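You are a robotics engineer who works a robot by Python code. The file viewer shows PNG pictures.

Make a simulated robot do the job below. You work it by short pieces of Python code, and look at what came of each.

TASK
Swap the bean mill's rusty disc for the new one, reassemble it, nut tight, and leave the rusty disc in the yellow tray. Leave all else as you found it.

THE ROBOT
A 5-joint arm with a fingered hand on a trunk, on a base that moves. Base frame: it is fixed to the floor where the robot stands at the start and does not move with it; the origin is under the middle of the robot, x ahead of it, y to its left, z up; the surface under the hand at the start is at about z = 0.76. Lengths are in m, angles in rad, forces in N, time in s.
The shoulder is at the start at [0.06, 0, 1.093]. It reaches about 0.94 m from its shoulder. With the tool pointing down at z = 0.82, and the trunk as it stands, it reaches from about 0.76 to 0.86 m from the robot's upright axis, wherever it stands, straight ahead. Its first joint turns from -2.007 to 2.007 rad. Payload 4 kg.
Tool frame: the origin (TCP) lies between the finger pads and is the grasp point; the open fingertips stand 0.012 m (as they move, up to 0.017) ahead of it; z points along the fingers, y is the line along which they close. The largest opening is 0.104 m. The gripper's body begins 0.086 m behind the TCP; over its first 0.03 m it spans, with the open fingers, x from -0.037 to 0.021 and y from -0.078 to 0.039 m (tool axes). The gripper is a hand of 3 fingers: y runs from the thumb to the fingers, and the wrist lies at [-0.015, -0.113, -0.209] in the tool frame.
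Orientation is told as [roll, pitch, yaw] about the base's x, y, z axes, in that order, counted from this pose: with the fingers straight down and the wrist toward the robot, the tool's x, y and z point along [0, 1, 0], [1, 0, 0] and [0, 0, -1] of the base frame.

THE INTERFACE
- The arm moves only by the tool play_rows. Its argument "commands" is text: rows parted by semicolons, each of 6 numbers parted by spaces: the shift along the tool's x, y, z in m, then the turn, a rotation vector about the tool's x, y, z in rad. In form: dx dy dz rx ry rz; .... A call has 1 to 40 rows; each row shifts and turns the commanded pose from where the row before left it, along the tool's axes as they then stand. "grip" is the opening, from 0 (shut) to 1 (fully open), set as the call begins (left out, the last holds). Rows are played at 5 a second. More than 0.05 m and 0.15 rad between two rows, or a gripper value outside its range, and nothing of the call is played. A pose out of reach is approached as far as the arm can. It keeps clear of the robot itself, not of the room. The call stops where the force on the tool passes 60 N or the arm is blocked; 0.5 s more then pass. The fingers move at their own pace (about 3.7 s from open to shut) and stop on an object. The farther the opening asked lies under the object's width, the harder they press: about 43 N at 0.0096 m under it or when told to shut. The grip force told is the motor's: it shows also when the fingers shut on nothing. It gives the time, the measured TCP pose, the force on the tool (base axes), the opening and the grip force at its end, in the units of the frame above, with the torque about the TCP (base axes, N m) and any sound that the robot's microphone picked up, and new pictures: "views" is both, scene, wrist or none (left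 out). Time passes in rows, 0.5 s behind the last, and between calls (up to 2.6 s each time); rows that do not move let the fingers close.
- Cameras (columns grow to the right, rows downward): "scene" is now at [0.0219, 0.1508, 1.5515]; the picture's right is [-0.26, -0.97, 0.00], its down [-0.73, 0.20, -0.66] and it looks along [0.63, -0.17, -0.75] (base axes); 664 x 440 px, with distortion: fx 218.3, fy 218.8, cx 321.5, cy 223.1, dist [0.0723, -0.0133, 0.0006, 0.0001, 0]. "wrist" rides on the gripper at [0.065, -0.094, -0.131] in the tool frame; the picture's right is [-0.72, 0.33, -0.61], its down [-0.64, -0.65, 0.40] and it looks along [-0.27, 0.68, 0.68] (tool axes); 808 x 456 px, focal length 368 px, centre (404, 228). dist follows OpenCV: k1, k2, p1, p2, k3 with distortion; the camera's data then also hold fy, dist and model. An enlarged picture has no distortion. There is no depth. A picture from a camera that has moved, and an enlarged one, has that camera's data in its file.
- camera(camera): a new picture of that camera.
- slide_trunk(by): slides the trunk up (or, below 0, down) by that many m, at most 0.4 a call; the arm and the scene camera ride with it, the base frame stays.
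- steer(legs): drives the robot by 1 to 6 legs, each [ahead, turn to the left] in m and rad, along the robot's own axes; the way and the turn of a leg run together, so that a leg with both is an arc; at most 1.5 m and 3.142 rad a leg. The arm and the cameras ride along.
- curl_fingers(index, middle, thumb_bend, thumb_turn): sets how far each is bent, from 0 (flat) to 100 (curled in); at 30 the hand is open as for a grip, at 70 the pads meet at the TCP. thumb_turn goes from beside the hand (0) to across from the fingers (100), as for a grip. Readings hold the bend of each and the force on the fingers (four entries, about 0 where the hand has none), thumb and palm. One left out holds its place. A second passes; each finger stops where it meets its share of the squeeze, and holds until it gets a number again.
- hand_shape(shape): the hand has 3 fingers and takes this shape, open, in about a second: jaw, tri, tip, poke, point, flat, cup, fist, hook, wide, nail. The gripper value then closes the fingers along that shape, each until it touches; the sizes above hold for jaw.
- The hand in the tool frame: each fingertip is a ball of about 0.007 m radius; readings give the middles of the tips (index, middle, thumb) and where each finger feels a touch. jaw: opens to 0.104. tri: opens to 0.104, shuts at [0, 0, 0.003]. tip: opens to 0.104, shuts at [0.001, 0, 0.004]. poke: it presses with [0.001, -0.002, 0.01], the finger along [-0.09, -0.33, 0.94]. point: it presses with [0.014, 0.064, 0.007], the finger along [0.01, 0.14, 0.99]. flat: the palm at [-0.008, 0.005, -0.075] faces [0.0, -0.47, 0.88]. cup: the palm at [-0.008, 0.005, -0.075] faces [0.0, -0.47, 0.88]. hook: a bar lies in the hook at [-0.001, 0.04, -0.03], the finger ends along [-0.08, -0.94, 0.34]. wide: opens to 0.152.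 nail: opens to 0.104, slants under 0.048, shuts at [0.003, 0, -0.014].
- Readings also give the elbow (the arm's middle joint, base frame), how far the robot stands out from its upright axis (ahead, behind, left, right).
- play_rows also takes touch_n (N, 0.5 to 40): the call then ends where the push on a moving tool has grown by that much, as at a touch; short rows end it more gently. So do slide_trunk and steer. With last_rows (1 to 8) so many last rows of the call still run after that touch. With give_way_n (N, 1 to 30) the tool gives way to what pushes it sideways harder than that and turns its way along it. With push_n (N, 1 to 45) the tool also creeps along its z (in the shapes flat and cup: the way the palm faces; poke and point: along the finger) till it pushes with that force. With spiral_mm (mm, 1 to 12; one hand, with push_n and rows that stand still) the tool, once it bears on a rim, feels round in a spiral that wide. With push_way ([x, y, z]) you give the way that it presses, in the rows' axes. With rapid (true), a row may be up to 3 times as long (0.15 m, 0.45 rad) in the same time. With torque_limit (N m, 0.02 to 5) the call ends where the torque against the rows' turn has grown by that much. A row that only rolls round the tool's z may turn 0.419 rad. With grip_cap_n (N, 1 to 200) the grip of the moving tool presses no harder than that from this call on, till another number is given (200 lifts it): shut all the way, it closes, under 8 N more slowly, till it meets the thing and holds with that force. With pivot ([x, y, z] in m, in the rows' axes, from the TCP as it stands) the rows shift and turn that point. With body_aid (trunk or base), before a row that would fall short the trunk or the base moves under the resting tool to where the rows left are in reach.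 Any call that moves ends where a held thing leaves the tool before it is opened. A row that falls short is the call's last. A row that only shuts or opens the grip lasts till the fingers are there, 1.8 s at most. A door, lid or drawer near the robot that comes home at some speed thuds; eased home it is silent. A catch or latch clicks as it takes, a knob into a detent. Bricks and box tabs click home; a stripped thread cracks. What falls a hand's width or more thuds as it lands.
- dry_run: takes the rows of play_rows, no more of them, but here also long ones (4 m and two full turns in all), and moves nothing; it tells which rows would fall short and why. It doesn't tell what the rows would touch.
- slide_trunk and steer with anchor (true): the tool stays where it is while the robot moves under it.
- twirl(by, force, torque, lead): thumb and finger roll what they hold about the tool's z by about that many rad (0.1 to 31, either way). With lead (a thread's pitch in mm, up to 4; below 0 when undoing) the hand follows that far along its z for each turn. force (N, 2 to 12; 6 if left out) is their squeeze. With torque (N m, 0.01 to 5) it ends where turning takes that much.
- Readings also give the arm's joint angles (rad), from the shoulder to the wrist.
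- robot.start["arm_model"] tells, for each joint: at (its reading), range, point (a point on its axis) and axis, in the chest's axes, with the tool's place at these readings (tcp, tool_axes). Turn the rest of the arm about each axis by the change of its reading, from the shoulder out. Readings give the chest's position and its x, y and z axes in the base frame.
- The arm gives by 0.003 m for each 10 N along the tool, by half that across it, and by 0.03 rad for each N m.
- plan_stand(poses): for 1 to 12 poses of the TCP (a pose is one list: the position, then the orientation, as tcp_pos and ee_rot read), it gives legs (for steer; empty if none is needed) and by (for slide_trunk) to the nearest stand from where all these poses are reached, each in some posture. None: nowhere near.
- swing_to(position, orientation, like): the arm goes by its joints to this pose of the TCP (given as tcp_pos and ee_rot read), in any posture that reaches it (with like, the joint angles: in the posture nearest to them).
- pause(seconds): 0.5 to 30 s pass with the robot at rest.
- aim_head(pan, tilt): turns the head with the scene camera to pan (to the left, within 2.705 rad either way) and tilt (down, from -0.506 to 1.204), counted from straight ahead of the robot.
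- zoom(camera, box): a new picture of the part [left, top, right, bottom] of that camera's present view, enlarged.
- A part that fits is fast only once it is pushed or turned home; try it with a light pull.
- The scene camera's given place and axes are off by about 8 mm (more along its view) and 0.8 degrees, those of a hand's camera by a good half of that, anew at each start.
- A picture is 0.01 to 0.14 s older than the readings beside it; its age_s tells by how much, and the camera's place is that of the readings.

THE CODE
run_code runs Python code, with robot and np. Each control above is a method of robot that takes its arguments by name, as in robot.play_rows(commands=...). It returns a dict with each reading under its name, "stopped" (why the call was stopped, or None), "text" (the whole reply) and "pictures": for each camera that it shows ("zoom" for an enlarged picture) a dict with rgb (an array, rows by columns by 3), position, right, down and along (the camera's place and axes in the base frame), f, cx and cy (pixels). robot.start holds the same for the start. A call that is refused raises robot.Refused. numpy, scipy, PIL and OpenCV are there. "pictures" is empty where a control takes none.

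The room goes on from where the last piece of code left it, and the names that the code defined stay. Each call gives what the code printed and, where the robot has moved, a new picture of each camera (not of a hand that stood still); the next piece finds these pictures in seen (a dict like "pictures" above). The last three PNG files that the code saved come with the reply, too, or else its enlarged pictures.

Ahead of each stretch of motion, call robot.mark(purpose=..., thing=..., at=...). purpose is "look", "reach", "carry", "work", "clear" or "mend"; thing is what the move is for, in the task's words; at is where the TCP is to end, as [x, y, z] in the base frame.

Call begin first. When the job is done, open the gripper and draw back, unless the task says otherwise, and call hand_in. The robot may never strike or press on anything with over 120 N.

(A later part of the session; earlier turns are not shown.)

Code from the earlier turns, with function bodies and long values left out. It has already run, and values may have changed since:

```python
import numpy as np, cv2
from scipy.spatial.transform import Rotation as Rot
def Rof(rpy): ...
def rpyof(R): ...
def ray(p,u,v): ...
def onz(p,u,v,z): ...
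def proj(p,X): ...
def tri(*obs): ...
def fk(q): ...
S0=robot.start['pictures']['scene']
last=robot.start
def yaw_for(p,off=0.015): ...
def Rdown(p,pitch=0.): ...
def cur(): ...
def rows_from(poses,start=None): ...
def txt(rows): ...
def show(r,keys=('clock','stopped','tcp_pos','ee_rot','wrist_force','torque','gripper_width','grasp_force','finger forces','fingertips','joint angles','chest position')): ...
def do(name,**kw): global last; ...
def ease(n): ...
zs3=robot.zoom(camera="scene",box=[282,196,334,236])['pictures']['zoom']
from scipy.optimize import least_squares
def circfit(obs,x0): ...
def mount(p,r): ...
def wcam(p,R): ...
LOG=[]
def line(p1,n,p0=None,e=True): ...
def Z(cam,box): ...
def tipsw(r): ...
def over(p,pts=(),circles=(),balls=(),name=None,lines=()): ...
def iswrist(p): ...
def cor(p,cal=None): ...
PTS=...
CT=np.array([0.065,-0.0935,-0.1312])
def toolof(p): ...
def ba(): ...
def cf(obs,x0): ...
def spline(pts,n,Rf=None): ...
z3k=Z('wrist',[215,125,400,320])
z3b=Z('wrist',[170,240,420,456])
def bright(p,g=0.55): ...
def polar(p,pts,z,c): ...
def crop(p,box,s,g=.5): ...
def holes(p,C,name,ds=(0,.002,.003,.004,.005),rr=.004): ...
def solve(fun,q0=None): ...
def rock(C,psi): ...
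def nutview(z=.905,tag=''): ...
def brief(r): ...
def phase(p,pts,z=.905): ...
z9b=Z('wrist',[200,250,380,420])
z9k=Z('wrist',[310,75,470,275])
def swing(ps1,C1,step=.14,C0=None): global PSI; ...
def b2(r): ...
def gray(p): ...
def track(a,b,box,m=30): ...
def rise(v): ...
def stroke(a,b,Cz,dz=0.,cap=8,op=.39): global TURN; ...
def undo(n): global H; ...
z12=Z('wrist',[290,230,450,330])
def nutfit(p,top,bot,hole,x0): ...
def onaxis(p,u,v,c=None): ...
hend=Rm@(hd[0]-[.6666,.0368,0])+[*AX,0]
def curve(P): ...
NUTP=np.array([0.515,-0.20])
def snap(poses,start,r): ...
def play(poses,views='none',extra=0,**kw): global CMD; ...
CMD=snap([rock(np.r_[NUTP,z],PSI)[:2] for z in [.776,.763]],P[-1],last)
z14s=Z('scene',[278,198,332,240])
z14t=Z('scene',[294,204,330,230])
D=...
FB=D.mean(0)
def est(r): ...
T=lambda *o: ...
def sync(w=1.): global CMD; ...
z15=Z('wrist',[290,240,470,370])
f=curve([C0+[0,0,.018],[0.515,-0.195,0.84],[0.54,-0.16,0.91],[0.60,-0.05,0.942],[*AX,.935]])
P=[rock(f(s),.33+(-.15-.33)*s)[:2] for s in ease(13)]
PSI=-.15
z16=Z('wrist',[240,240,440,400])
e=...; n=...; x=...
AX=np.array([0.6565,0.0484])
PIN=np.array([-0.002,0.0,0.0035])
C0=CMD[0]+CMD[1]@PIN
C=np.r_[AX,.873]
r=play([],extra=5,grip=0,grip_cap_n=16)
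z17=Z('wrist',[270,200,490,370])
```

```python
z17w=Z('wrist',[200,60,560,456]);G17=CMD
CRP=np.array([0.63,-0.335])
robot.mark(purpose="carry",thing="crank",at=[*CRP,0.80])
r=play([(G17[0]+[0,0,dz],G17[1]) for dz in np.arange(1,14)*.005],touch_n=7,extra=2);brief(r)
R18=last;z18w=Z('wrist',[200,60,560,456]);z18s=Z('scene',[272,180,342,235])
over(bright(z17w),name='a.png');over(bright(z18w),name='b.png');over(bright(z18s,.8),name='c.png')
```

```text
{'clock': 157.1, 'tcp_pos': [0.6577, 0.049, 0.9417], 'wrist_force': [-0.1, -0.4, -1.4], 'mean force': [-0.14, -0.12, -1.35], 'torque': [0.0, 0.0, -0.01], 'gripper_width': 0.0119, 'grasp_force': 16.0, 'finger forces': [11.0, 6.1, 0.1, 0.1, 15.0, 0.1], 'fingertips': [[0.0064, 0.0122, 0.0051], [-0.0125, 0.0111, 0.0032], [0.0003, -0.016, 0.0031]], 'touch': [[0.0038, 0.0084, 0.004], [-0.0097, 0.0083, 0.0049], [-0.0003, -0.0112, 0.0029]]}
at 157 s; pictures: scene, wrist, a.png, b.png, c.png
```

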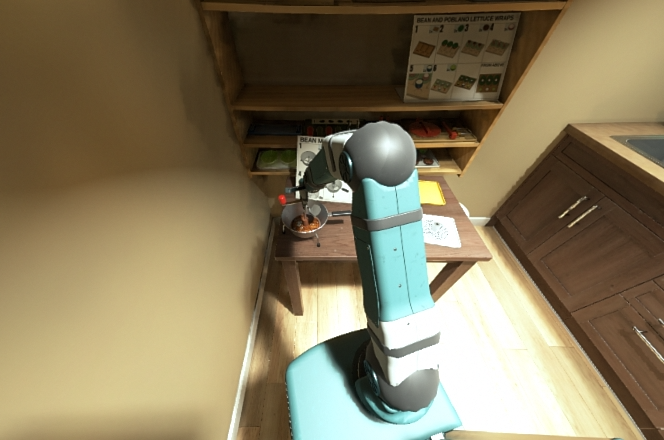

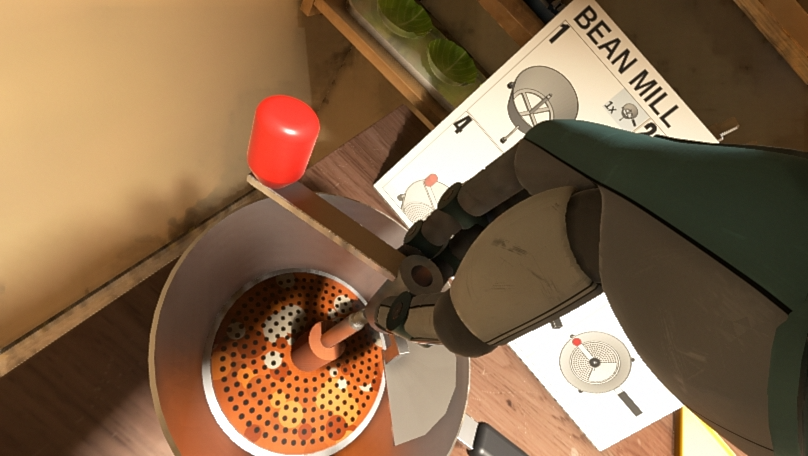

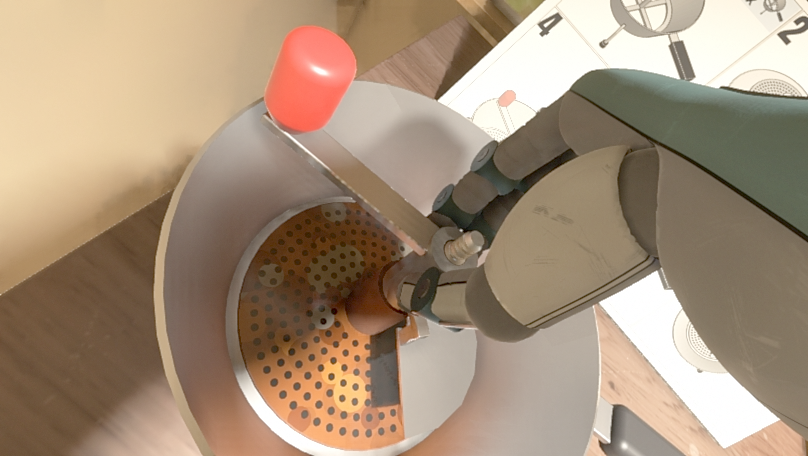

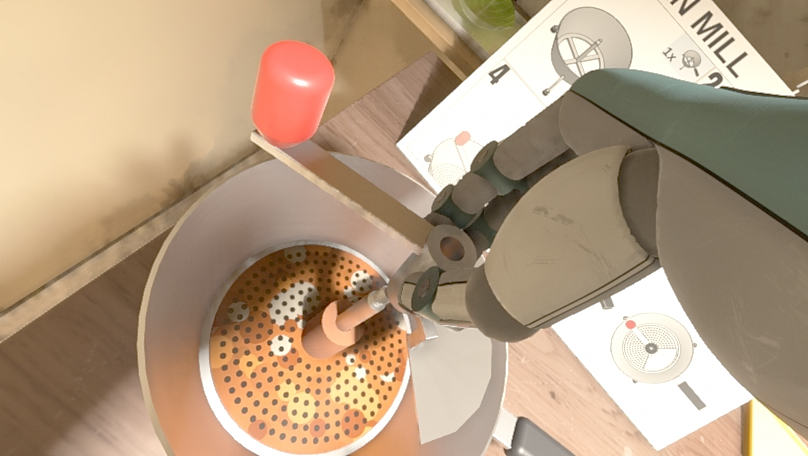

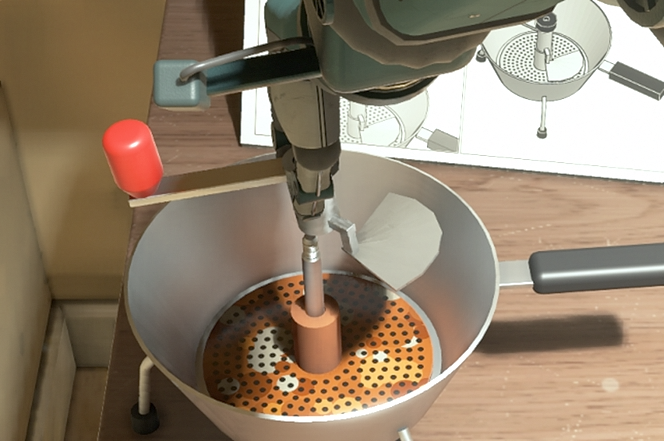

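```python
KP={'hi':[-.036,.049,.837],'lo':[-.036,-.049,.812],'et':[.087,.006,.881],'eb':[.087,.006,.877],'top':[0,0,.8875],'knob':[.08,0,.898]}
KP={k:np.array(v)-[0,0,.873] for k,v in KP.items()}
OB={-1:{'hi':PTS['bl_hi']+[(z3b,398,424)],'lo':PTS['bl_lo'],'knob':PTS['knob']+[(z3k,341,106)],'et':[(z3k,264,140),(zs3,87,170)],'eb':[(z3k,257,149),(zs3,88,177)]},
 0:{'hi':[(z9b,253,350),(z14t,365,402),(z17w,404,439)],'lo':[(z14t,344,187)],'et':[(z9k,327,89),(z14s,104,180),(z17w,267,114)],'eb':[(z9k,312,94),(z14s,105,186),(z17w,264,117)],'top':[(z12,279,248),(z14t,205,133),(z16,446,222),(z17,521,212)],'knob':[(z17w,310,78),(z14s,115,129),(z9k,420,97)]},
 18:{'hi':[(z18w,421,444),(z18s,399,290)],'lo':[(z18s,391,193)],'et':[(z18w,256,131),(z18s,129,200)],'eb':[(z18w,251,135),(z18s,131,207)],'top':[(z18w,452,249)],'knob':[(z18w,293,94),(z18s,132,159)]}}
def perr(p,u,v,X):
    q=cor(p);d=(X-q['position'])@q['along'];return (proj(q,X)-[u,v])/p['f']*d/.0007
names=list(KP)
def unpack(x):
    K={n:x[3*i:3*i+3] for i,n in enumerate(names)};y=x[3*len(names):]
    return K,{-1:(np.array([.6666,.0368,.873]),Rot.from_euler('z',y[0]).as_matrix()),0:(np.array([.6567,.0488,.873]),Rot.from_euler('z',y[1]).as_matrix()),18:(y[2:5],Rot.from_rotvec(y[5:8]).as_matrix())}
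def res(x):
    K,PO=unpack(x);o=[K['top'][:2]/.0003,[K['knob'][1]/.0001]]
    for s,ob in OB.items():
        for n,L in ob.items():
            for p,u,v in L:o.append(perr(p,u,v,PO[s][0]+PO[s][1]@K[n]))
    return np.concatenate(o)
s=least_squares(res,np.r_[np.concatenate([KP[n] for n in names]),1.29,1.4,*AX,.938,0,0,1.4],loss='soft_l1')
K,PO=unpack(s.x);print(K,np.abs(s.fun).max(),s.x[-8:]);KP=K
t,R=est(R18);CRt=R.T@(PO[18][0]-t);CRR=R.T@PO[18][1];print('crank in tool',CRt,CRR,'axis world',PO[18][1][:,2])
from scipy.spatial import ConvexHull
def crankpts():
    a0=np.arctan2(KP['hi'][1],KP['hi'][0]);a1=np.arctan2(KP['lo'][1],KP['lo'][0])%(2*np.pi);o=[]
    for s in np.linspace(0,1,7):
        a=a0+(a1-a0)*s;z=KP['hi'][2]+(KP['lo'][2]-KP['hi'][2])*s-.0015
        for rr in (.016,.061):o.append([rr*np.cos(a),rr*np.sin(a),z])
    for v in(-1,1):o+= [KP['eb']*[1,v,1],KP['et']*[1,v,1]]
    for a in np.arange(12)*np.pi/6:
        c,s=np.cos(a)*.011,np.sin(a)*.011
        o+=[[c,s,-.028],[c,s,KP['top'][2]],KP['knob']+[c,s,-.012],KP['knob']+[c,s,.014]]
    return np.array(o)
CP=crankpts();Hh=ConvexHull(CP)
for com in ([0,0,-.015],[.012,0,-.008],[.025,0,0],[-.01,0,-.02]):
    for sx,eq in zip(Hh.simplices,Hh.equations):
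        if eq[2]>-.2: continue
        h=-(eq[:3]@com+eq[3]);ft=com+h*eq[:3];b=np.linalg.lstsq(np.r_[CP[sx].T,[[1,1,1]]],np.r_[ft,1],rcond=None)[0]
        if b.min()>0: print(com,sx,eq,round(h,4),b,'g in tool',CRR@eq[:3])
```

```text
{'hi': array([-0.0373,  0.0482, -0.0346]), 'lo': array([-0.0349, -0.0505, -0.061 ]), 'et': array([0.0888, 0.0059, 0.0059]), 'eb': array([0.089 , 0.0063, 0.0021]), 'top': array([ 0.0005, -0.    ,  0.0148]), 'knob': array([0.0828, 0.    , 0.0276])} 3.21472037810457 [ 1.2632  1.3449  0.657   0.0466  0.9398 -0.0513  0.1021  1.3702]
crank in tool [-0.0022 -0.0002  0.0019] [[ 0.9727  0.1083  0.205 ]
 [ 0.1033 -0.994   0.035 ]
 [ 0.2076 -0.0128 -0.9781]] axis world [0.0429 0.0962 0.9944]
[0, 0, -0.015] [16 12  1] [ 0.3995  0.5105 -0.7614 -0.0372] 0.0258 [0.2944 0.3704 0.3352] g in tool [ 0.2878 -0.4928  0.8212]
[0, 0, -0.015] [14 13 12] [ 0.5292 -0.3657 -0.7656 -0.0478] 0.0363 [0.3043 0.0594 0.6363] g in tool [0.3182 0.3914 0.8634]
[0.012, 0, -0.008] [16 12  1] [ 0.3995  0.5105 -0.7614 -0.0372] 0.0263 [0.4096 0.2873 0.3031] g in tool [ 0.2878 -0.4928  0.8212]
[0.012, 0, -0.008] [14 13 12] [ 0.5292 -0.3657 -0.7656 -0.0478] 0.0353 [0.4245 0.0717 0.5037] g in tool [0.3182 0.3914 0.8634]
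[0.025, 0, 0] [16 12  1] [ 0.3995  0.5105 -0.7614 -0.0372] 0.0272 [0.5364 0.1934 0.2703] g in tool [ 0.2878 -0.4928  0.8212]
[0.025, 0, 0] [14 13 12] [ 0.5292 -0.3657 -0.7656 -0.0478] 0.0346 [0.5574 0.0888 0.3538] g in tool [0.3182 0.3914 0.8634]
[-0.01, 0, -0.02] [16 12  1] [ 0.3995  0.5105 -0.7614 -0.0372] 0.026 [0.202  0.4318 0.3661] g in tool [ 0.2878 -0.4928  0.8212]
[-0.01, 0, -0.02] [14 13 12] [ 0.5292 -0.3657 -0.7656 -0.0478] 0.0378 [0.2094 0.0564 0.7342] g in tool [0.3182 0.3914 0.8634]
at 157 s; pictures: none, as the robot has not moved
```

```python
GC=np.array([0.3995,0.5105,-0.7614]);GC/=np.linalg.norm(GC);GT=CRR@GC
def hang(C,g,pt=None):
    pt=PIN if pt is None else pt;g=np.array(g)/np.linalg.norm(g)
    return solve(lambda p,R,q:np.r_[p+R@pt-C,(R@g-[0,0,-1])*.1])
TZ=.7625
CRP=np.array([0.615,-0.335])
p,R,q=hang(np.r_[CRP,TZ+.0372],GT,CRt);print(p,rpyof(R),q)
Wp=p+(CRt+CP@CRR.T)@R.T;print(Wp[[0,1,3,5,7,9,11,12,13,14,16]],Wp.min(0),Wp.max(0));print('knob',p+R@(CRt+CRR@KP['knob']),'cam',p+R@CT,'wrist',p+R@[-.015,-.113,-.209])
C0=CMD[0]+CMD[1]@CRt;g0=-CMD[1][2]
f=curve([C0,C0+[0,-.004,.022],[0.635,-0.10,0.975],[0.615,-0.27,0.96],[*CRP,0.885],[*CRP,TZ+.0372+.012]])
ss=ease(19);P=[]
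for s in ss:
    k=np.clip((s-.3)/.6,0,1);k=3*k*k-2*k**3
    p,R,q=hang(f(s),g0+(GT-g0)*k,CRt);P.append((p,R))
    Wp=np.r_[p+(CRt+CP@CRR.T)@R.T,[p+R@CT]]
    hs=np.array([hend+(np.r_[AX,.86]-hend)*t for t in np.linspace(0,.5,12)])
    dd=np.linalg.norm(Wp[:,None]-hs,axis=2).min(1)
    print(np.round(p,3),'low',round(Wp[:,2].min(),3),'handle dist',round(dd[:-1].min(),3),round(dd[-1],3))
rows=rows_from(P,CMD);print(np.abs(rows).max(0));print(robot.dry_run(commands=txt(rows))['text'])
```

```text
[ 0.6154 -0.3323  0.8008] [-0.3371 -0.5153 -0.2578] [ 0.5447  0.9846  0.      1.8649  0.     -0.9113 -0.3136]
[[ 0.6084 -0.3598  0.7697]
 [ 0.5649 -0.3686  0.7625]
 [ 0.5698 -0.3852  0.7714]
 [ 0.5801 -0.3993  0.7801]
 [ 0.5949 -0.4098  0.7874]
 [ 0.6128 -0.4159  0.7922]
 [ 0.6322 -0.4172  0.7938]
 [ 0.6359 -0.3833  0.7625]
 [ 0.6513 -0.414   0.7916]
 [ 0.6685 -0.2705  0.769 ]
 [ 0.6584 -0.2665  0.7625]] [ 0.5649 -0.4172  0.7625] [ 0.6685 -0.2406  0.818 ]
knob [ 0.6537 -0.2577  0.7877] cam [ 0.5146 -0.1974  0.8437] wrist [ 0.4379 -0.2287  0.921 ]
[0.657 0.048 0.96 ] low 0.896 handle dist 0.062 0.294
[0.656 0.041 0.966] low 0.903 handle dist 0.064 0.296
[0.654 0.026 0.97 ] low 0.906 handle dist 0.063 0.293
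[0.651 0.001 0.973] low 0.909 handle dist 0.061 0.286
[ 0.646 -0.032  0.975] low 0.912 handle dist 0.053 0.278
[ 0.64  -0.069  0.977] low 0.913 handle dist 0.054 0.271
[ 0.635 -0.103  0.977] low 0.914 handle dist 0.054 0.266
[ 0.63  -0.137  0.976] low 0.914 handle dist 0.055 0.261
[ 0.625 -0.172  0.974] low 0.913 handle dist 0.072 0.253
[ 0.62  -0.207  0.971] low 0.913 handle dist 0.095 0.241
[ 0.617 -0.239  0.967] low 0.913 handle dist 0.087 0.226
[ 0.615 -0.267  0.962] low 0.912 handle dist 0.088 0.209
[ 0.615 -0.294  0.947] low 0.902 handle dist 0.094 0.187
[ 0.615 -0.318  0.922] low 0.88 handle dist 0.097 0.162
[ 0.615 -0.331  0.895] low 0.856 handle dist 0.097 0.143
[ 0.615 -0.332  0.872] low 0.834 handle dist 0.094 0.131
[ 0.615 -0.332  0.85 ] low 0.812 handle dist 0.096 0.124
[ 0.615 -0.332  0.83 ] low 0.791 handle dist 0.102 0.12
[ 0.615 -0.332  0.813] low 0.774 handle dist 0.11 0.12
[0.0366 0.0109 0.0306 0.0881 0.0656 0.063 ]
every row is in reach
fingertips at the last pose, as now bent (base frame): [[0.63, -0.333, 0.813], [0.621, -0.347, 0.819], [0.603, -0.331, 0.802]]
at 157 s; pictures: scene, wrist
```

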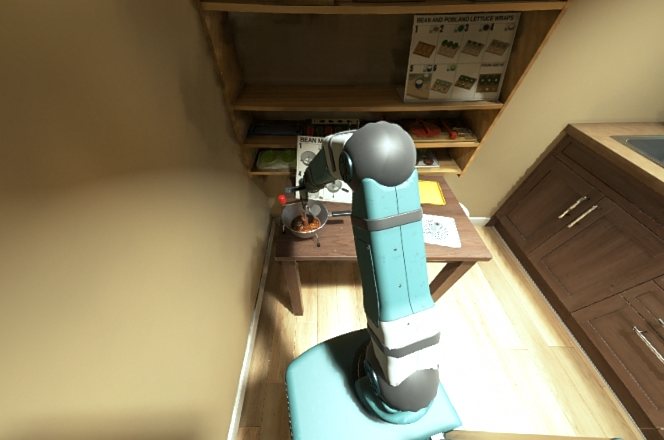

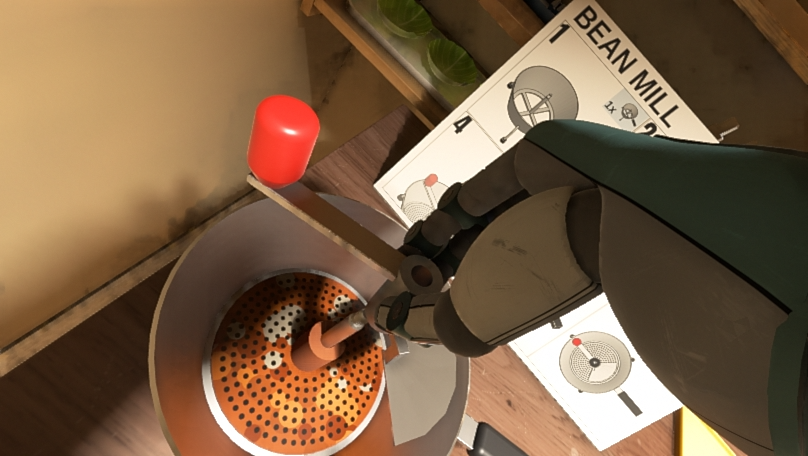

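```python
robot.mark(purpose="carry",thing="crank",at=[0.6154,-0.3323,0.801])
r=play([(CMD[0]+[0,0,.008],CMD[1])]+P);brief(r);sync(.7)
z19w=Z('wrist',[200,60,560,456]);over(bright(z19w),name='a.png')
d,sc=track(z18w,z19w,(245,35,340,150));print('knob shift',d,sc)
if np.linalg.norm(d)<12:
    B=CMD
    r=play([(B[0]-[0,0,dz],B[1]) for dz in [.004,.007,.009,.011,.013,.015,.017,.019]],touch_n=3.5,extra=2);brief(r)
    z20w=Z('wrist',[200,60,560,456]);over(bright(z20w),name='b.png')
    u,v=proj(cor(S0),[*CRP,.79]);z20s=Z('scene',[u-32,v-22,u+32,v+22]);over(z20s,name='c.png')
```

```text
{'clock': 161.6, 'tcp_pos': [0.6161, -0.3337, 0.8131], 'wrist_force': [0.7, 1.8, -1.2], 'torque': [0.0, 0.0, -0.02], 'gripper_width': 0.0117, 'grasp_force': 15.7, 'finger forces': [11.9, 5.8, 0.0, 0.1, 15.6, 0.0], 'fingertips': [[0.0061, 0.0109, 0.0045], [-0.0111, 0.0123, 0.0039], [0.0003, -0.016, 0.0031]], 'touch': [[0.0032, 0.0084, 0.0043], [-0.0083, 0.0076, 0.0035], [0.0, -0.0112, 0.0032]]}
sync [ 0.0007 -0.0013  0.001 ] [ 0.0014 -0.0023 -0.0017]
knob shift [-30 -30] 0.125
at 162 s; pictures: scene, wrist, a.png
```

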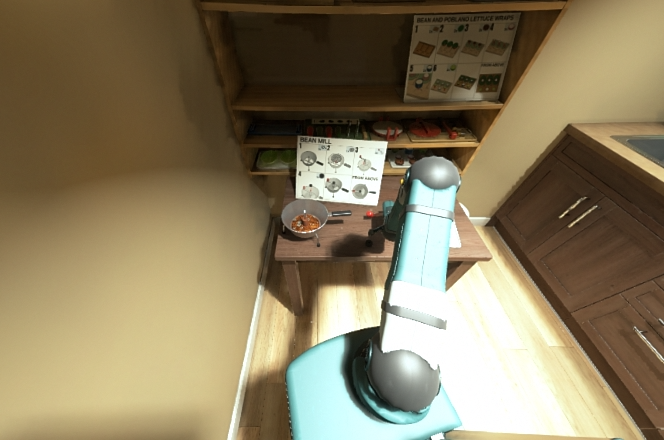

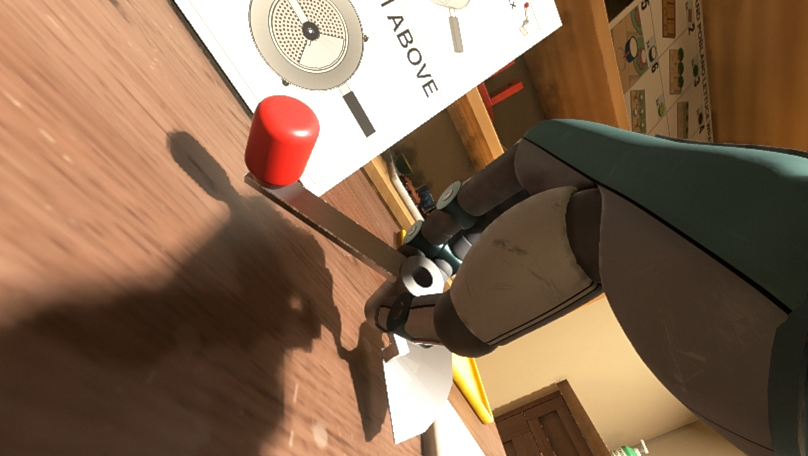

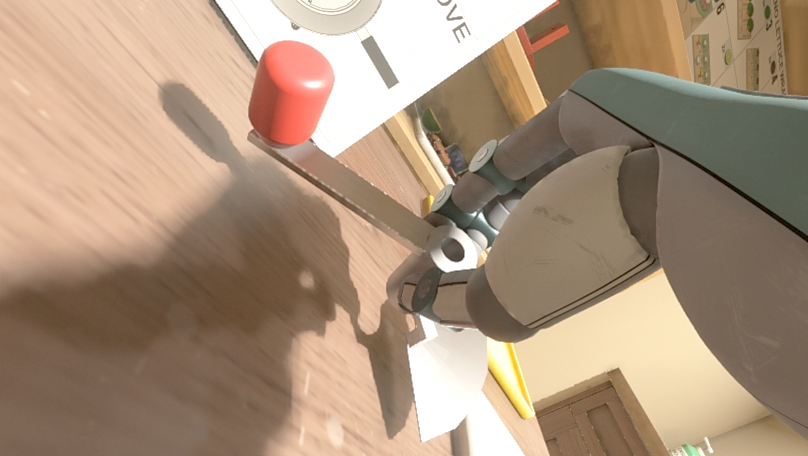

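```python
B=CMD
r=play([(B[0]-[0,0,dz],B[1]) for dz in [.004,.007,.009,.011,.013,.015,.017,.019,.021]],touch_n=3.5,extra=2);brief(r)
z20w=Z('wrist',[200,60,560,456]);over(bright(z20w),name='b.png')
u,v=proj(cor(S0),[*CRP,.79]);z20s=Z('scene',[u-42,v-17,u+12,v+22]);over(z20s,name='c.png')
z20m=Z('scene',[278,198,332,240]);over(z20m,name='d.png')
```

```text
{'clock': 163.7, 'stopped': "stopped in row 8: the force on the tool changed by as much as was asked; the commanded pose now lies on the row's line, as far along as the tool got", 'tcp_pos': [0.6161, -0.3333, 0.7989], 'wrist_force': [-0.3, 0.6, 0.3], 'torque': [-0.04, 0.02, 0.04], 'gripper_width': 0.0117, 'grasp_force': 16.1, 'finger forces': [12.7, 6.5, 0.1, 0.1, 15.7, 0.0], 'fingertips': [[0.0061, 0.0109, 0.0045], [-0.0111, 0.0123, 0.0039], [0.0003, -0.016, 0.0031]], 'touch': [[0.0042, 0.0081, 0.0042], [-0.0073, 0.0082, 0.0035], [-0.001, -0.0109, 0.003]]}
at 164 s; pictures: scene, wrist, b.png, c.png, d.png
```

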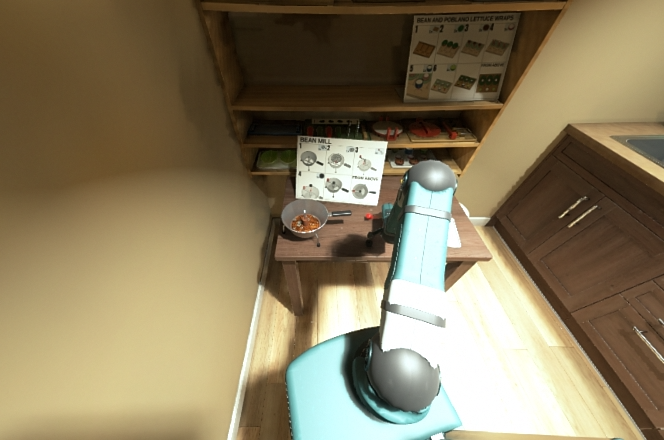

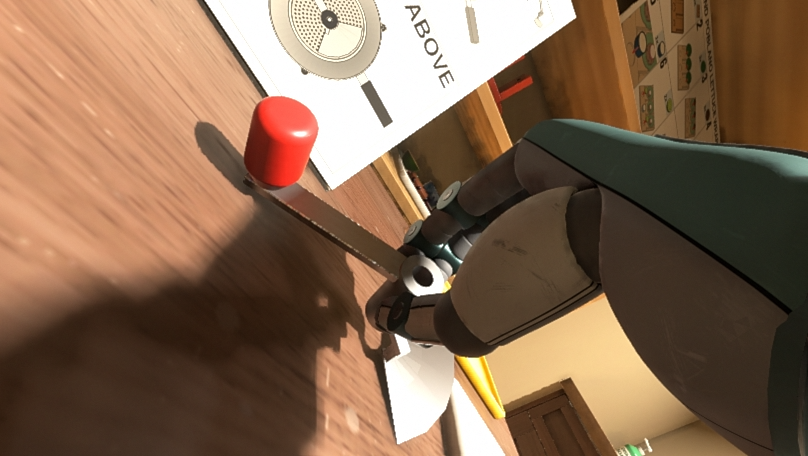

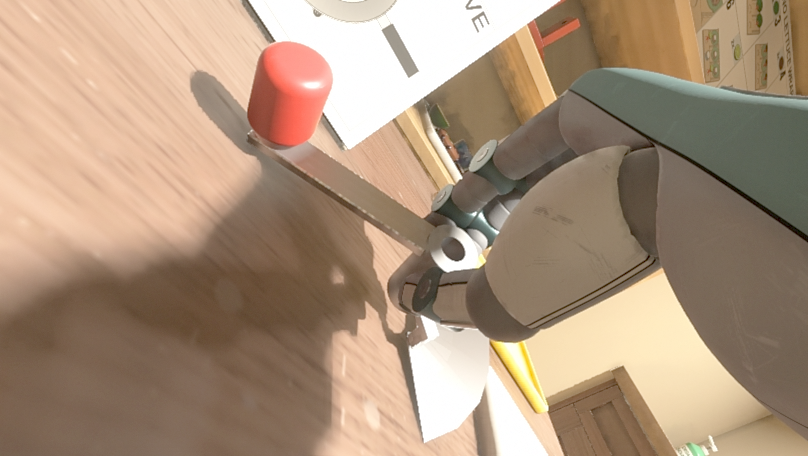

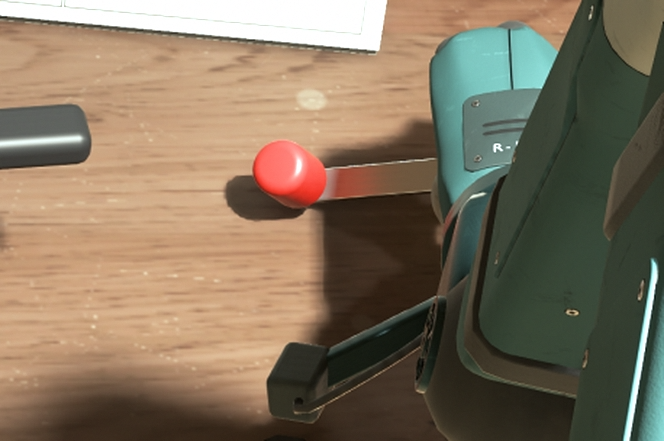

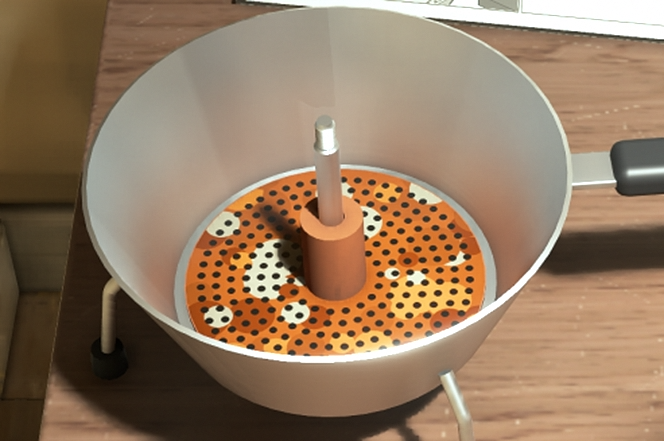

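```python
PARK=est(last);R20=last
robot.mark(purpose="clear",thing="crank",at=(CMD[0]-.05*CMD[1][:,2]).tolist())
r=play([],extra=3,grip=.40);brief(r);sync(.7)
R21=last;z21w=Z('wrist',[200,60,560,456]);over(bright(z21w),name='b.png')
z21s=Z('scene',[u-42,v-17,u+12,v+22]);over(z21s,name='c.png')
z21h=Z('wrist',[340,235,480,375]);over(bright(z21h),name='d.png')
```

```text
{'clock': 165.2, 'tcp_pos': [0.6161, -0.3331, 0.7986], 'wrist_force': [0.4, -0.7, 0.3], 'mean force': [0.12, 0.21, 0.35], 'torque': [-0.01, 0.02, 0.0], 'gripper_width': 0.0421, 'grasp_force': 0.0, 'finger forces': [0.0, 0.1, 0.0, 0.0, 0.1, 0.0], 'fingertips': [[0.0062, 0.028, 0.004], [-0.0108, 0.0274, 0.0034], [0.0002, -0.029, 0.0028]]}
sync [-0.0002  0.0006 -0.0007] [ 0.0027 -0.0014 -0.0015]
at 165 s; pictures: scene, wrist, b.png, c.png, d.png
```

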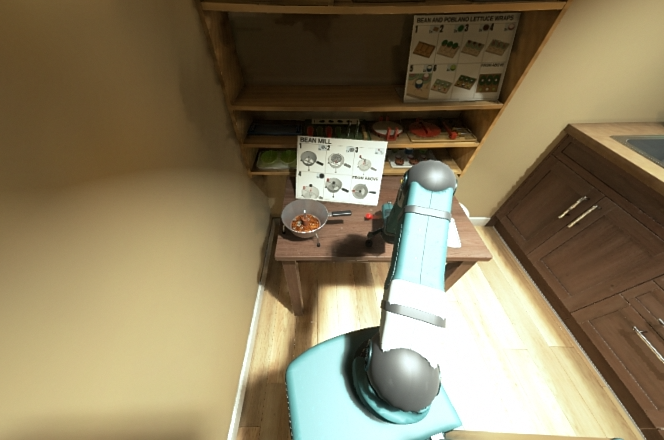

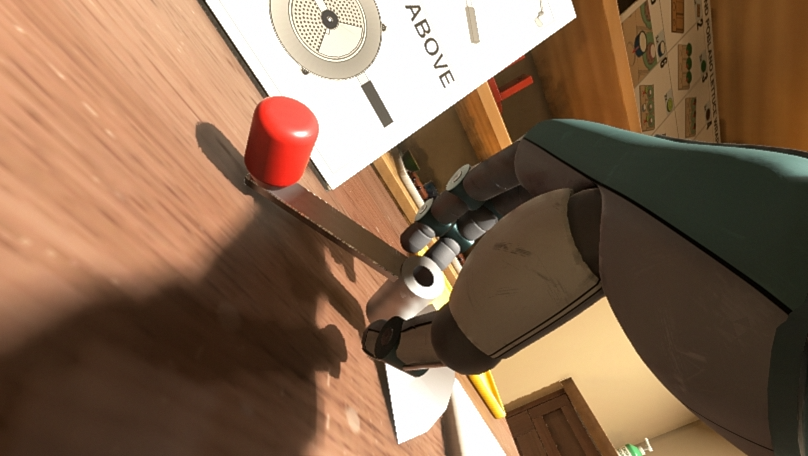

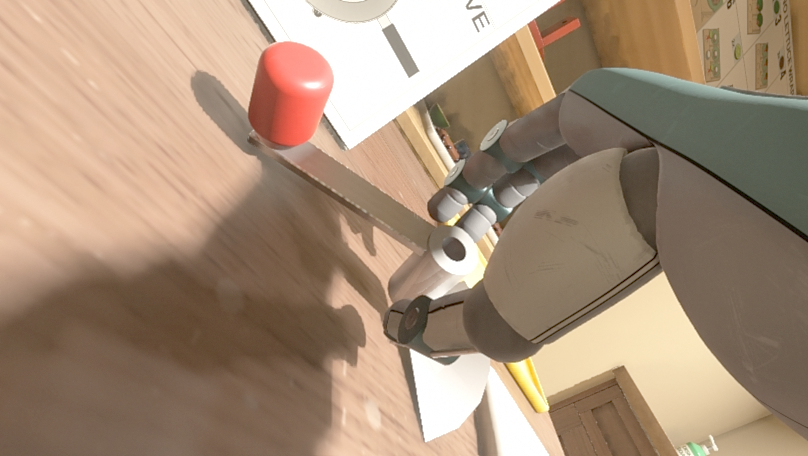

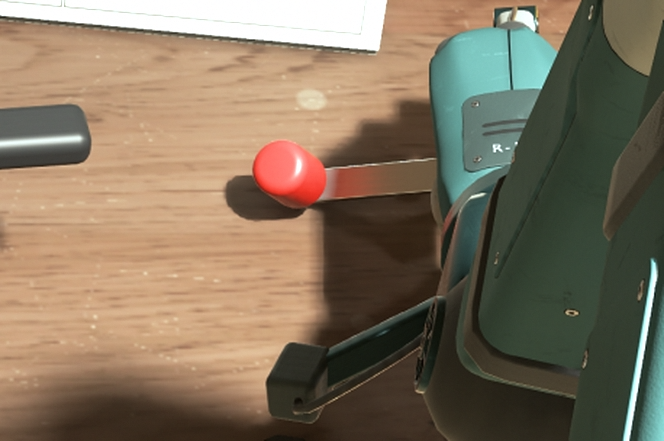

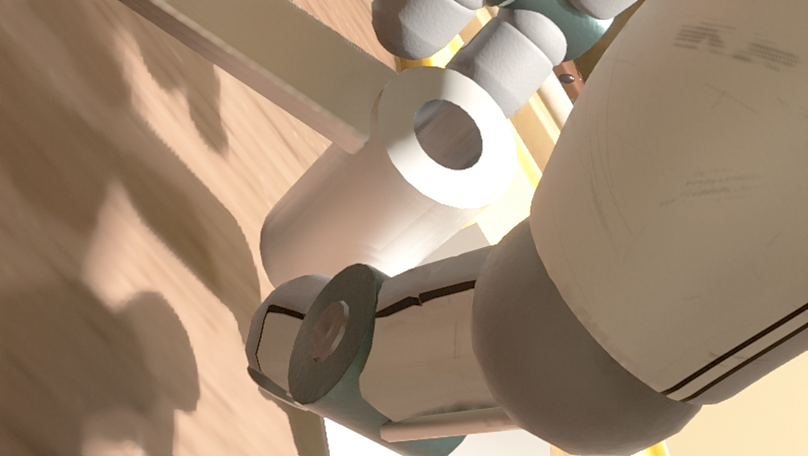

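```python
PARK=((est(R20)[0]+est(R21)[0])/2,CMD[1]);HUBAX=CMD[1]@CRR[:,2];print(PARK[0],HUBAX)
robot.mark(purpose="reach",thing="rusty disc",at=[*AX,0.84])
C0=CMD[0]+CMD[1]@PIN;g0=-CMD[1][2];g1=np.array([0,0,1.])
def path(pts,n,g0,g1,a=0.,b=1.,pt=None):
    f=curve(pts);P=[]
    for s in ease(n):
        k=np.clip((s-a)/(b-a),0,1);k=3*k*k-2*k**3
        P.append(hang(f(s),g0+(g1-g0)*k,pt)[:2])
    return P
P=[hang(C0+HUBAX*d,g0)[:2] for d in (.008,.02)]+path([C0+HUBAX*.02,C0+HUBAX*.045,[0.60,-0.28,0.90],[0.62,-0.16,0.95],[0.652,0.02,0.945],[*AX,.925],[*AX,.90]],18,g0,g1,.08,.7)
print(np.abs(rows_from(P,CMD)).max(0),[round(float(np.linalg.norm(p+R@CT-hend)),3) for p,R in P])
r=play(P);brief(r);sync(.7)
z22=Z('wrist',[270,210,490,380]);over(cor(bright(z22)),circles=[([*AX,.9013],.003),([*AX,.845],.013),([*AX,.805],.013)],balls=[(t,.007) for t in tipsw(last)],name='a.png')
```

```text
[ 0.6158 -0.3328  0.7987] [-0.2463  0.5996  0.7614]
[0.0334 0.0094 0.0251 0.0855 0.0577 0.0522] [0.121, 0.122, 0.125, 0.13, 0.138, 0.152, 0.167, 0.186, 0.207, 0.228, 0.245, 0.26, 0.275, 0.29, 0.304, 0.318, 0.33, 0.336, 0.329, 0.32]
{'clock': 169.7, 'tcp_pos': [0.6565, 0.0511, 0.9051], 'wrist_force': [0.1, -0.7, 0.2], 'torque': [-0.01, 0.0, -0.01], 'gripper_width': 0.042, 'grasp_force': 0.1, 'finger forces': [0.0, 0.0, 0.1, 0.2, 0.1, 0.0], 'fingertips': [[0.0062, 0.028, 0.004], [-0.0108, 0.0274, 0.0034], [0.0002, -0.029, 0.0028]]}
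sync [-0.0003 -0.      0.0011] [-0.0013  0.0045  0.0001]
at 170 s; pictures: scene, wrist, a.png
```

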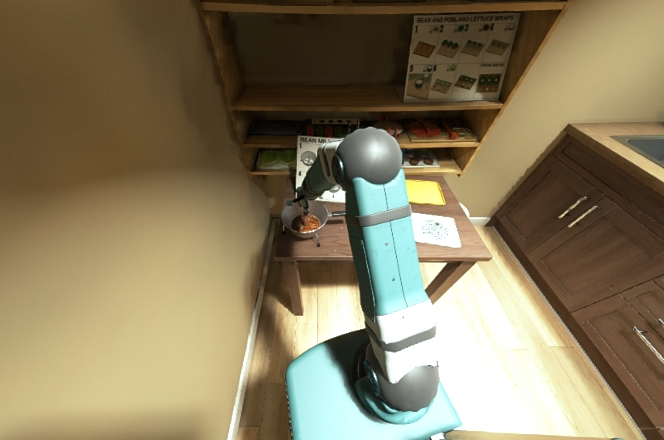

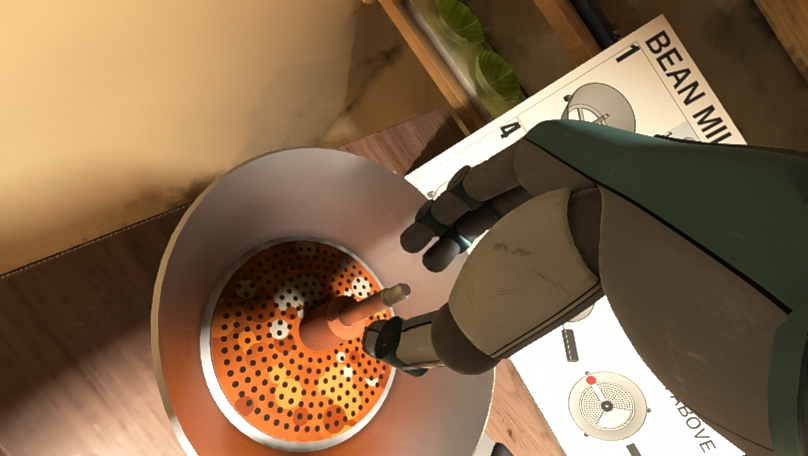

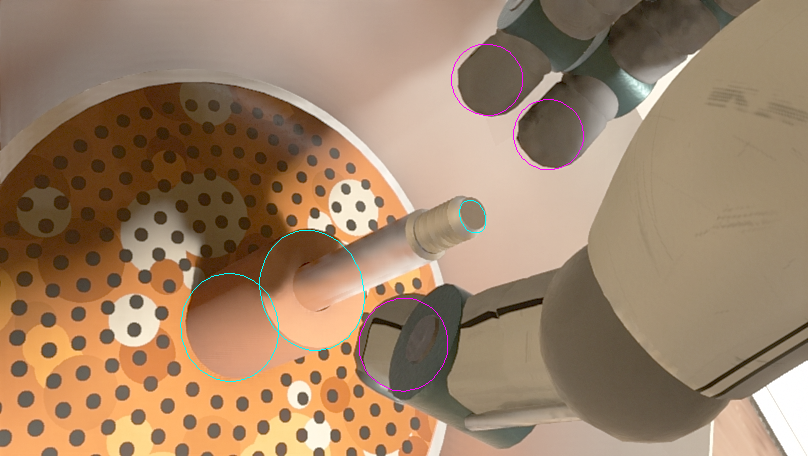

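```python
GV=np.array([0,0,1.])
r=play([hang(np.r_[AX,z],GV)[:2] for z in [.89,.875,.862]]);
r=play([hang(np.r_[AX,z],GV)[:2] for z in [.857,.852,.847,.842,.837]],touch_n=4);brief(r)
if r['stopped'] is None:
    r=play([],extra=4,grip=0,grip_cap_n=16);brief(r)
R23=last;z23=Z('wrist',[230,170,530,430]);over(cor(bright(z23)),circles=[([*AX,.9013],.003),([*AX,.845],.013),([*AX,.806],.064)],balls=[(t,.007) for t in tipsw(last)],name='a.png')
```

```text
{'clock': 172.2, 'tcp_pos': [0.6557, 0.0508, 0.8407], 'wrist_force': [-0.3, 0.0, 0.5], 'torque': [-0.02, 0.0, 0.01], 'gripper_width': 0.042, 'grasp_force': 0.1, 'finger forces': [0.0, 0.1, 0.0, 0.1, 0.0, 0.0], 'fingertips': [[0.0062, 0.028, 0.004], [-0.0108, 0.0274, 0.0034], [0.0002, -0.029, 0.0028]]}
{'clock': 174.7, 'tcp_pos': [0.6557, 0.0508, 0.8407], 'wrist_force': [-0.1, -0.3, 0.1], 'mean force': [0.22, 0.3, -0.04], 'torque': [-0.04, -0.01, -0.04], 'gripper_width': 0.0153, 'grasp_force': 14.8, 'finger forces': [8.1, 4.3, 0.0, 0.0, 12.8, 0.1], 'fingertips': [[0.0069, 0.0134, 0.0035], [-0.0117, 0.0142, 0.0046], [-0.0006, -0.0183, 0.0023]], 'touch': [[0.0046, 0.009, 0.005], [-0.009, 0.01, 0.0038], [-0.0012, -0.013, 0.0028]]}
at 175 s; pictures: scene, wrist, a.png
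```

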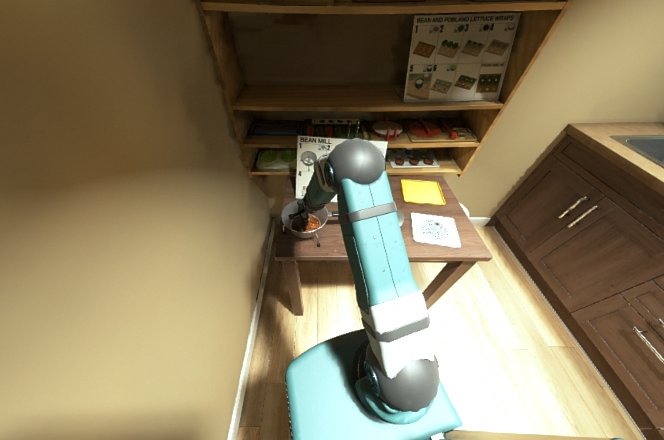

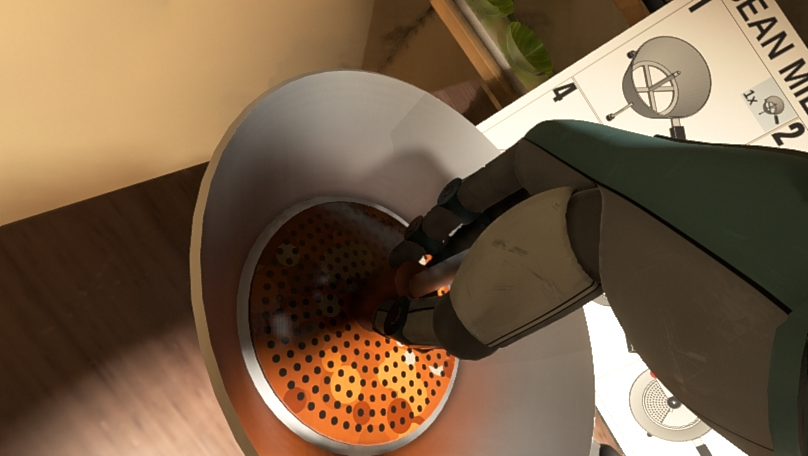

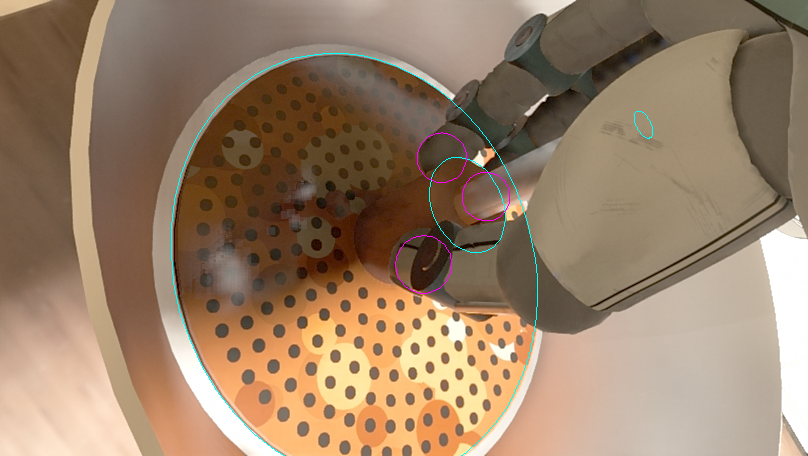

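```python
z23d=Z('scene',[392,172,472,252]);z23n=Z('scene',[418,215,454,243])
TRAY=np.array([0.755,-0.600])
robot.mark(purpose="carry",thing="rusty disc",at=[*TRAY,0.803])
G23=CMD
r=play([(G23[0]+[0,0,dz],G23[1]) for dz in np.arange(1,5)*.005],touch_n=7);brief(r)
if r['stopped'] is None:
    r=play([(G23[0]+[0,0,.02+.1*s],G23[1]) for s in ease(11)]);brief(r)
R24=last;z24=Z('wrist',[230,170,530,430]);over(bright(z24),name='a.png')
z24s=Z('scene',[272,180,342,245]);over(z24s,name='b.png');over(z23d,name='c.png')
print('wall',[onz(cor(S0),*uv,0) for uv in [(243,438),(277,222)]],'legs',[onz(cor(S0),*uv,0) for uv in [(303,314),(434,303)]])
print('base',[onz(cor(S0),*uv,.3) for uv in [(287,367),(320,343),(372,328),(291,438)]])
pl=lambda P:list(P[0])+list(rpyof(P[1]))
pt=np.r_[TRAY,.803]
print(robot.plan_stand(poses=[pl((pt,Rdown(pt))),pl((pt+[0,0,.1],Rdown(pt)))])['text'])
```

```text
{'clock': 176.0, 'tcp_pos': [0.657, 0.0513, 0.8601], 'wrist_force': [-0.5, -0.3, -0.5], 'torque': [0.0, 0.01, -0.02], 'gripper_width': 0.0152, 'grasp_force': 16.8, 'finger forces': [10.2, 6.3, 0.0, 0.0, 14.9, 0.0], 'fingertips': [[0.0056, 0.0128, 0.0042], [-0.0117, 0.0141, 0.0035], [-0.0006, -0.0183, 0.0023]], 'touch': [[0.0042, 0.0091, 0.0043], [-0.0085, 0.01, 0.0038], [-0.0003, -0.013, 0.0033]]}
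{'clock': 178.6, 'tcp_pos': [0.656, 0.051, 0.9603], 'wrist_force': [-0.5, -0.5, -1.2], 'torque': [0.05, 0.03, 0.0], 'gripper_width': 0.0152, 'grasp_force': 15.9, 'finger forces': [10.2, 6.2, 0.1, 0.0, 14.8, 0.1], 'fingertips': [[0.0056, 0.0128, 0.0042], [-0.0108, 0.0148, 0.005], [-0.0006, -0.0183, 0.0023]], 'touch': [[0.0036, 0.009, 0.004], [-0.0086, 0.009, 0.0044], [-0.001, -0.0134, 0.0033]]}
wall [array([0.0787, 0.521 , 0.    ]), array([1.4432, 0.1877, 0.    ])] legs [array([0.5638, 0.1232, 0.    ]), array([ 0.409 , -0.7831,  0.    ])]
base [array([0.2469, 0.2491, 0.3   ]), array([0.3009, 0.074 , 0.3   ]), array([ 0.2985, -0.209 ,  0.3   ]), array([0.0171, 0.2676, 0.3   ])]
legs: [[0.0, -0.785], [0.3182, 0.0], [0.0, 1.047]]
by: 0.0
at 179 s; pictures: scene, wrist, a.png, b.png, c.png
```

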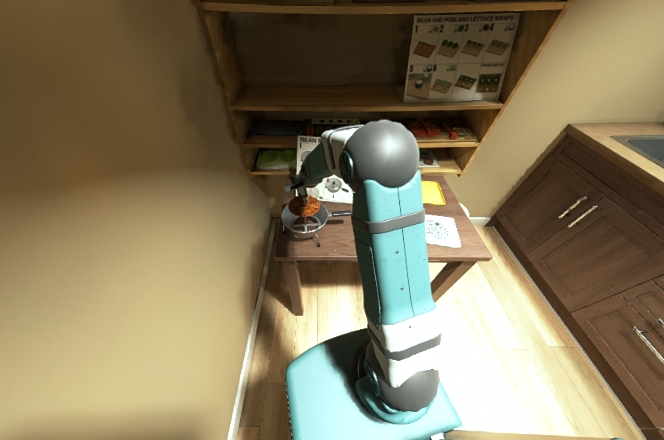

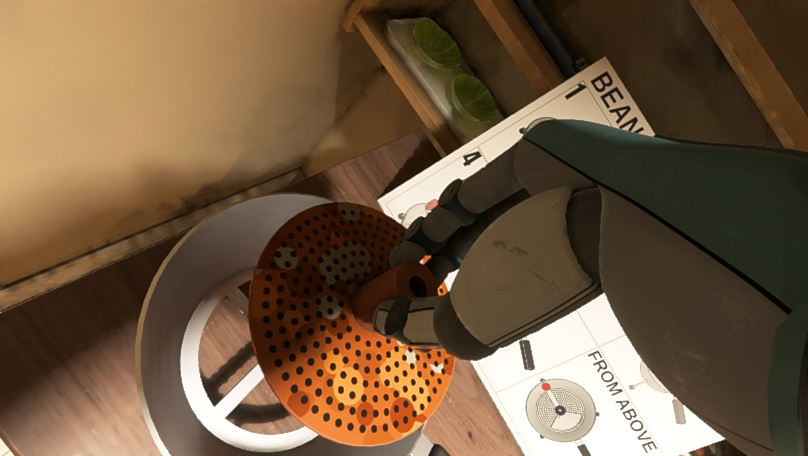

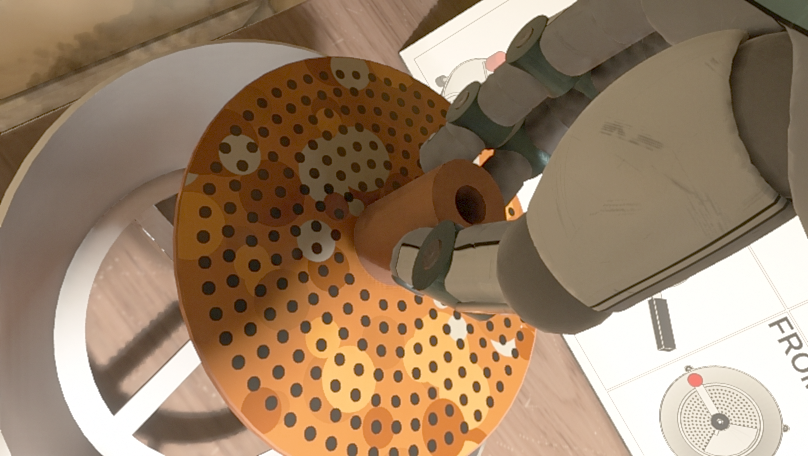

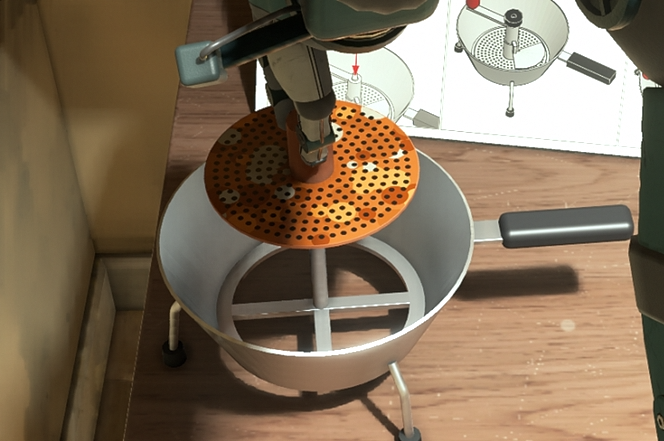

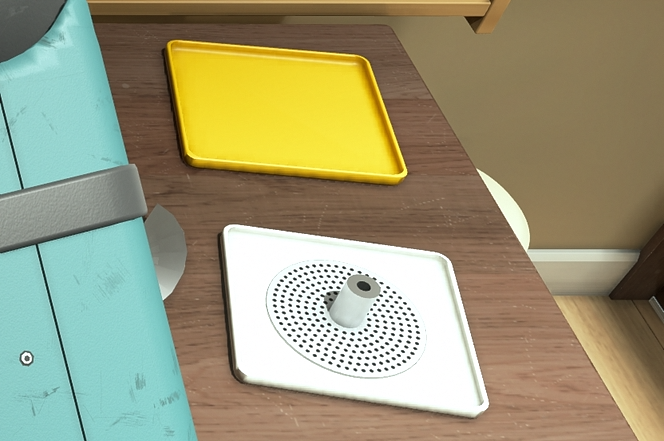

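```python
sync(.6)
C0=CMD[0]+CMD[1]@PIN
r=play(path([C0,[0.655,-0.15,.96],[0.615,-0.36,.955]],12,GV,GV));brief(r)
z25m=Z('scene',[278,198,332,240]);over(z25m,name='a.png')
r=do('steer',legs=[[0.16,-0.3]]);print(r['text'])
```

```text
sync [0.0001 0.0004 0.    ] [ 0.0003  0.0026 -0.0003]
{'clock': 181.7, 'tcp_pos': [0.6144, -0.3585, 0.9552], 'wrist_force': [-0.1, -0.1, -0.9], 'torque': [-0.01, -0.02, 0.0], 'gripper_width': 0.0161, 'grasp_force': 15.7, 'finger forces': [10.3, 7.0, 0.0, 0.0, 15.3, 0.0], 'fingertips': [[0.0056, 0.0128, 0.0042], [-0.0112, 0.0138, 0.004], [-0.0006, -0.0183, 0.0023]], 'touch': [[0.0039, 0.0084, 0.0042], [-0.0094, 0.0104, 0.0036], [-0.0018, -0.0128, 0.0024]]}
clock: 183.5
tcp_pos: [0.639, -0.548, 0.9581]
ee_rot: [0.001, -0.001, -0.899]
wrist_force: [-0.4, 0.0, -1.7]
torque: [0.0, -0.03, 0.0]
gripper_width: 0.0161
grasp_force: 16.2
shape: jaw
bend: [65.0, 65.0, 62.0, 100.0]
finger forces: [10.3, 6.9, 0.0, 0.1, 15.2, 0.0]
fingertips: [[0.0056, 0.0128, 0.0042], [-0.0112, 0.0138, 0.004], [-0.0006, -0.0183, 0.0023]]
touch: [[0.0043, 0.0095, 0.0035], [-0.0083, 0.01, 0.0042], [-0.0004, -0.0123, 0.0026]]
joint angles: [0.597, 0.649, 0.0, 1.536, 0.0, 0.311, 0.0]
elbow: [0.3623, -0.224, 1.3389]
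trunk travel left (down, up): [-0.606, 0.384]
robot x, y, heading: [0.1569, -0.0251, -0.303]
stands out: [0.658, 0.286, 0.326, 0.405]
chest position: [0.1592, -0.0237, 1.0923]
chest axes: [[0.955, -0.2967, 0.0001], [0.2967, 0.955, 0.0], [-0.0001, 0.0, 1.0]]
head pan, tilt: [-0.264, 0.855]
at 184 s; pictures: scene, wrist, a.png
```

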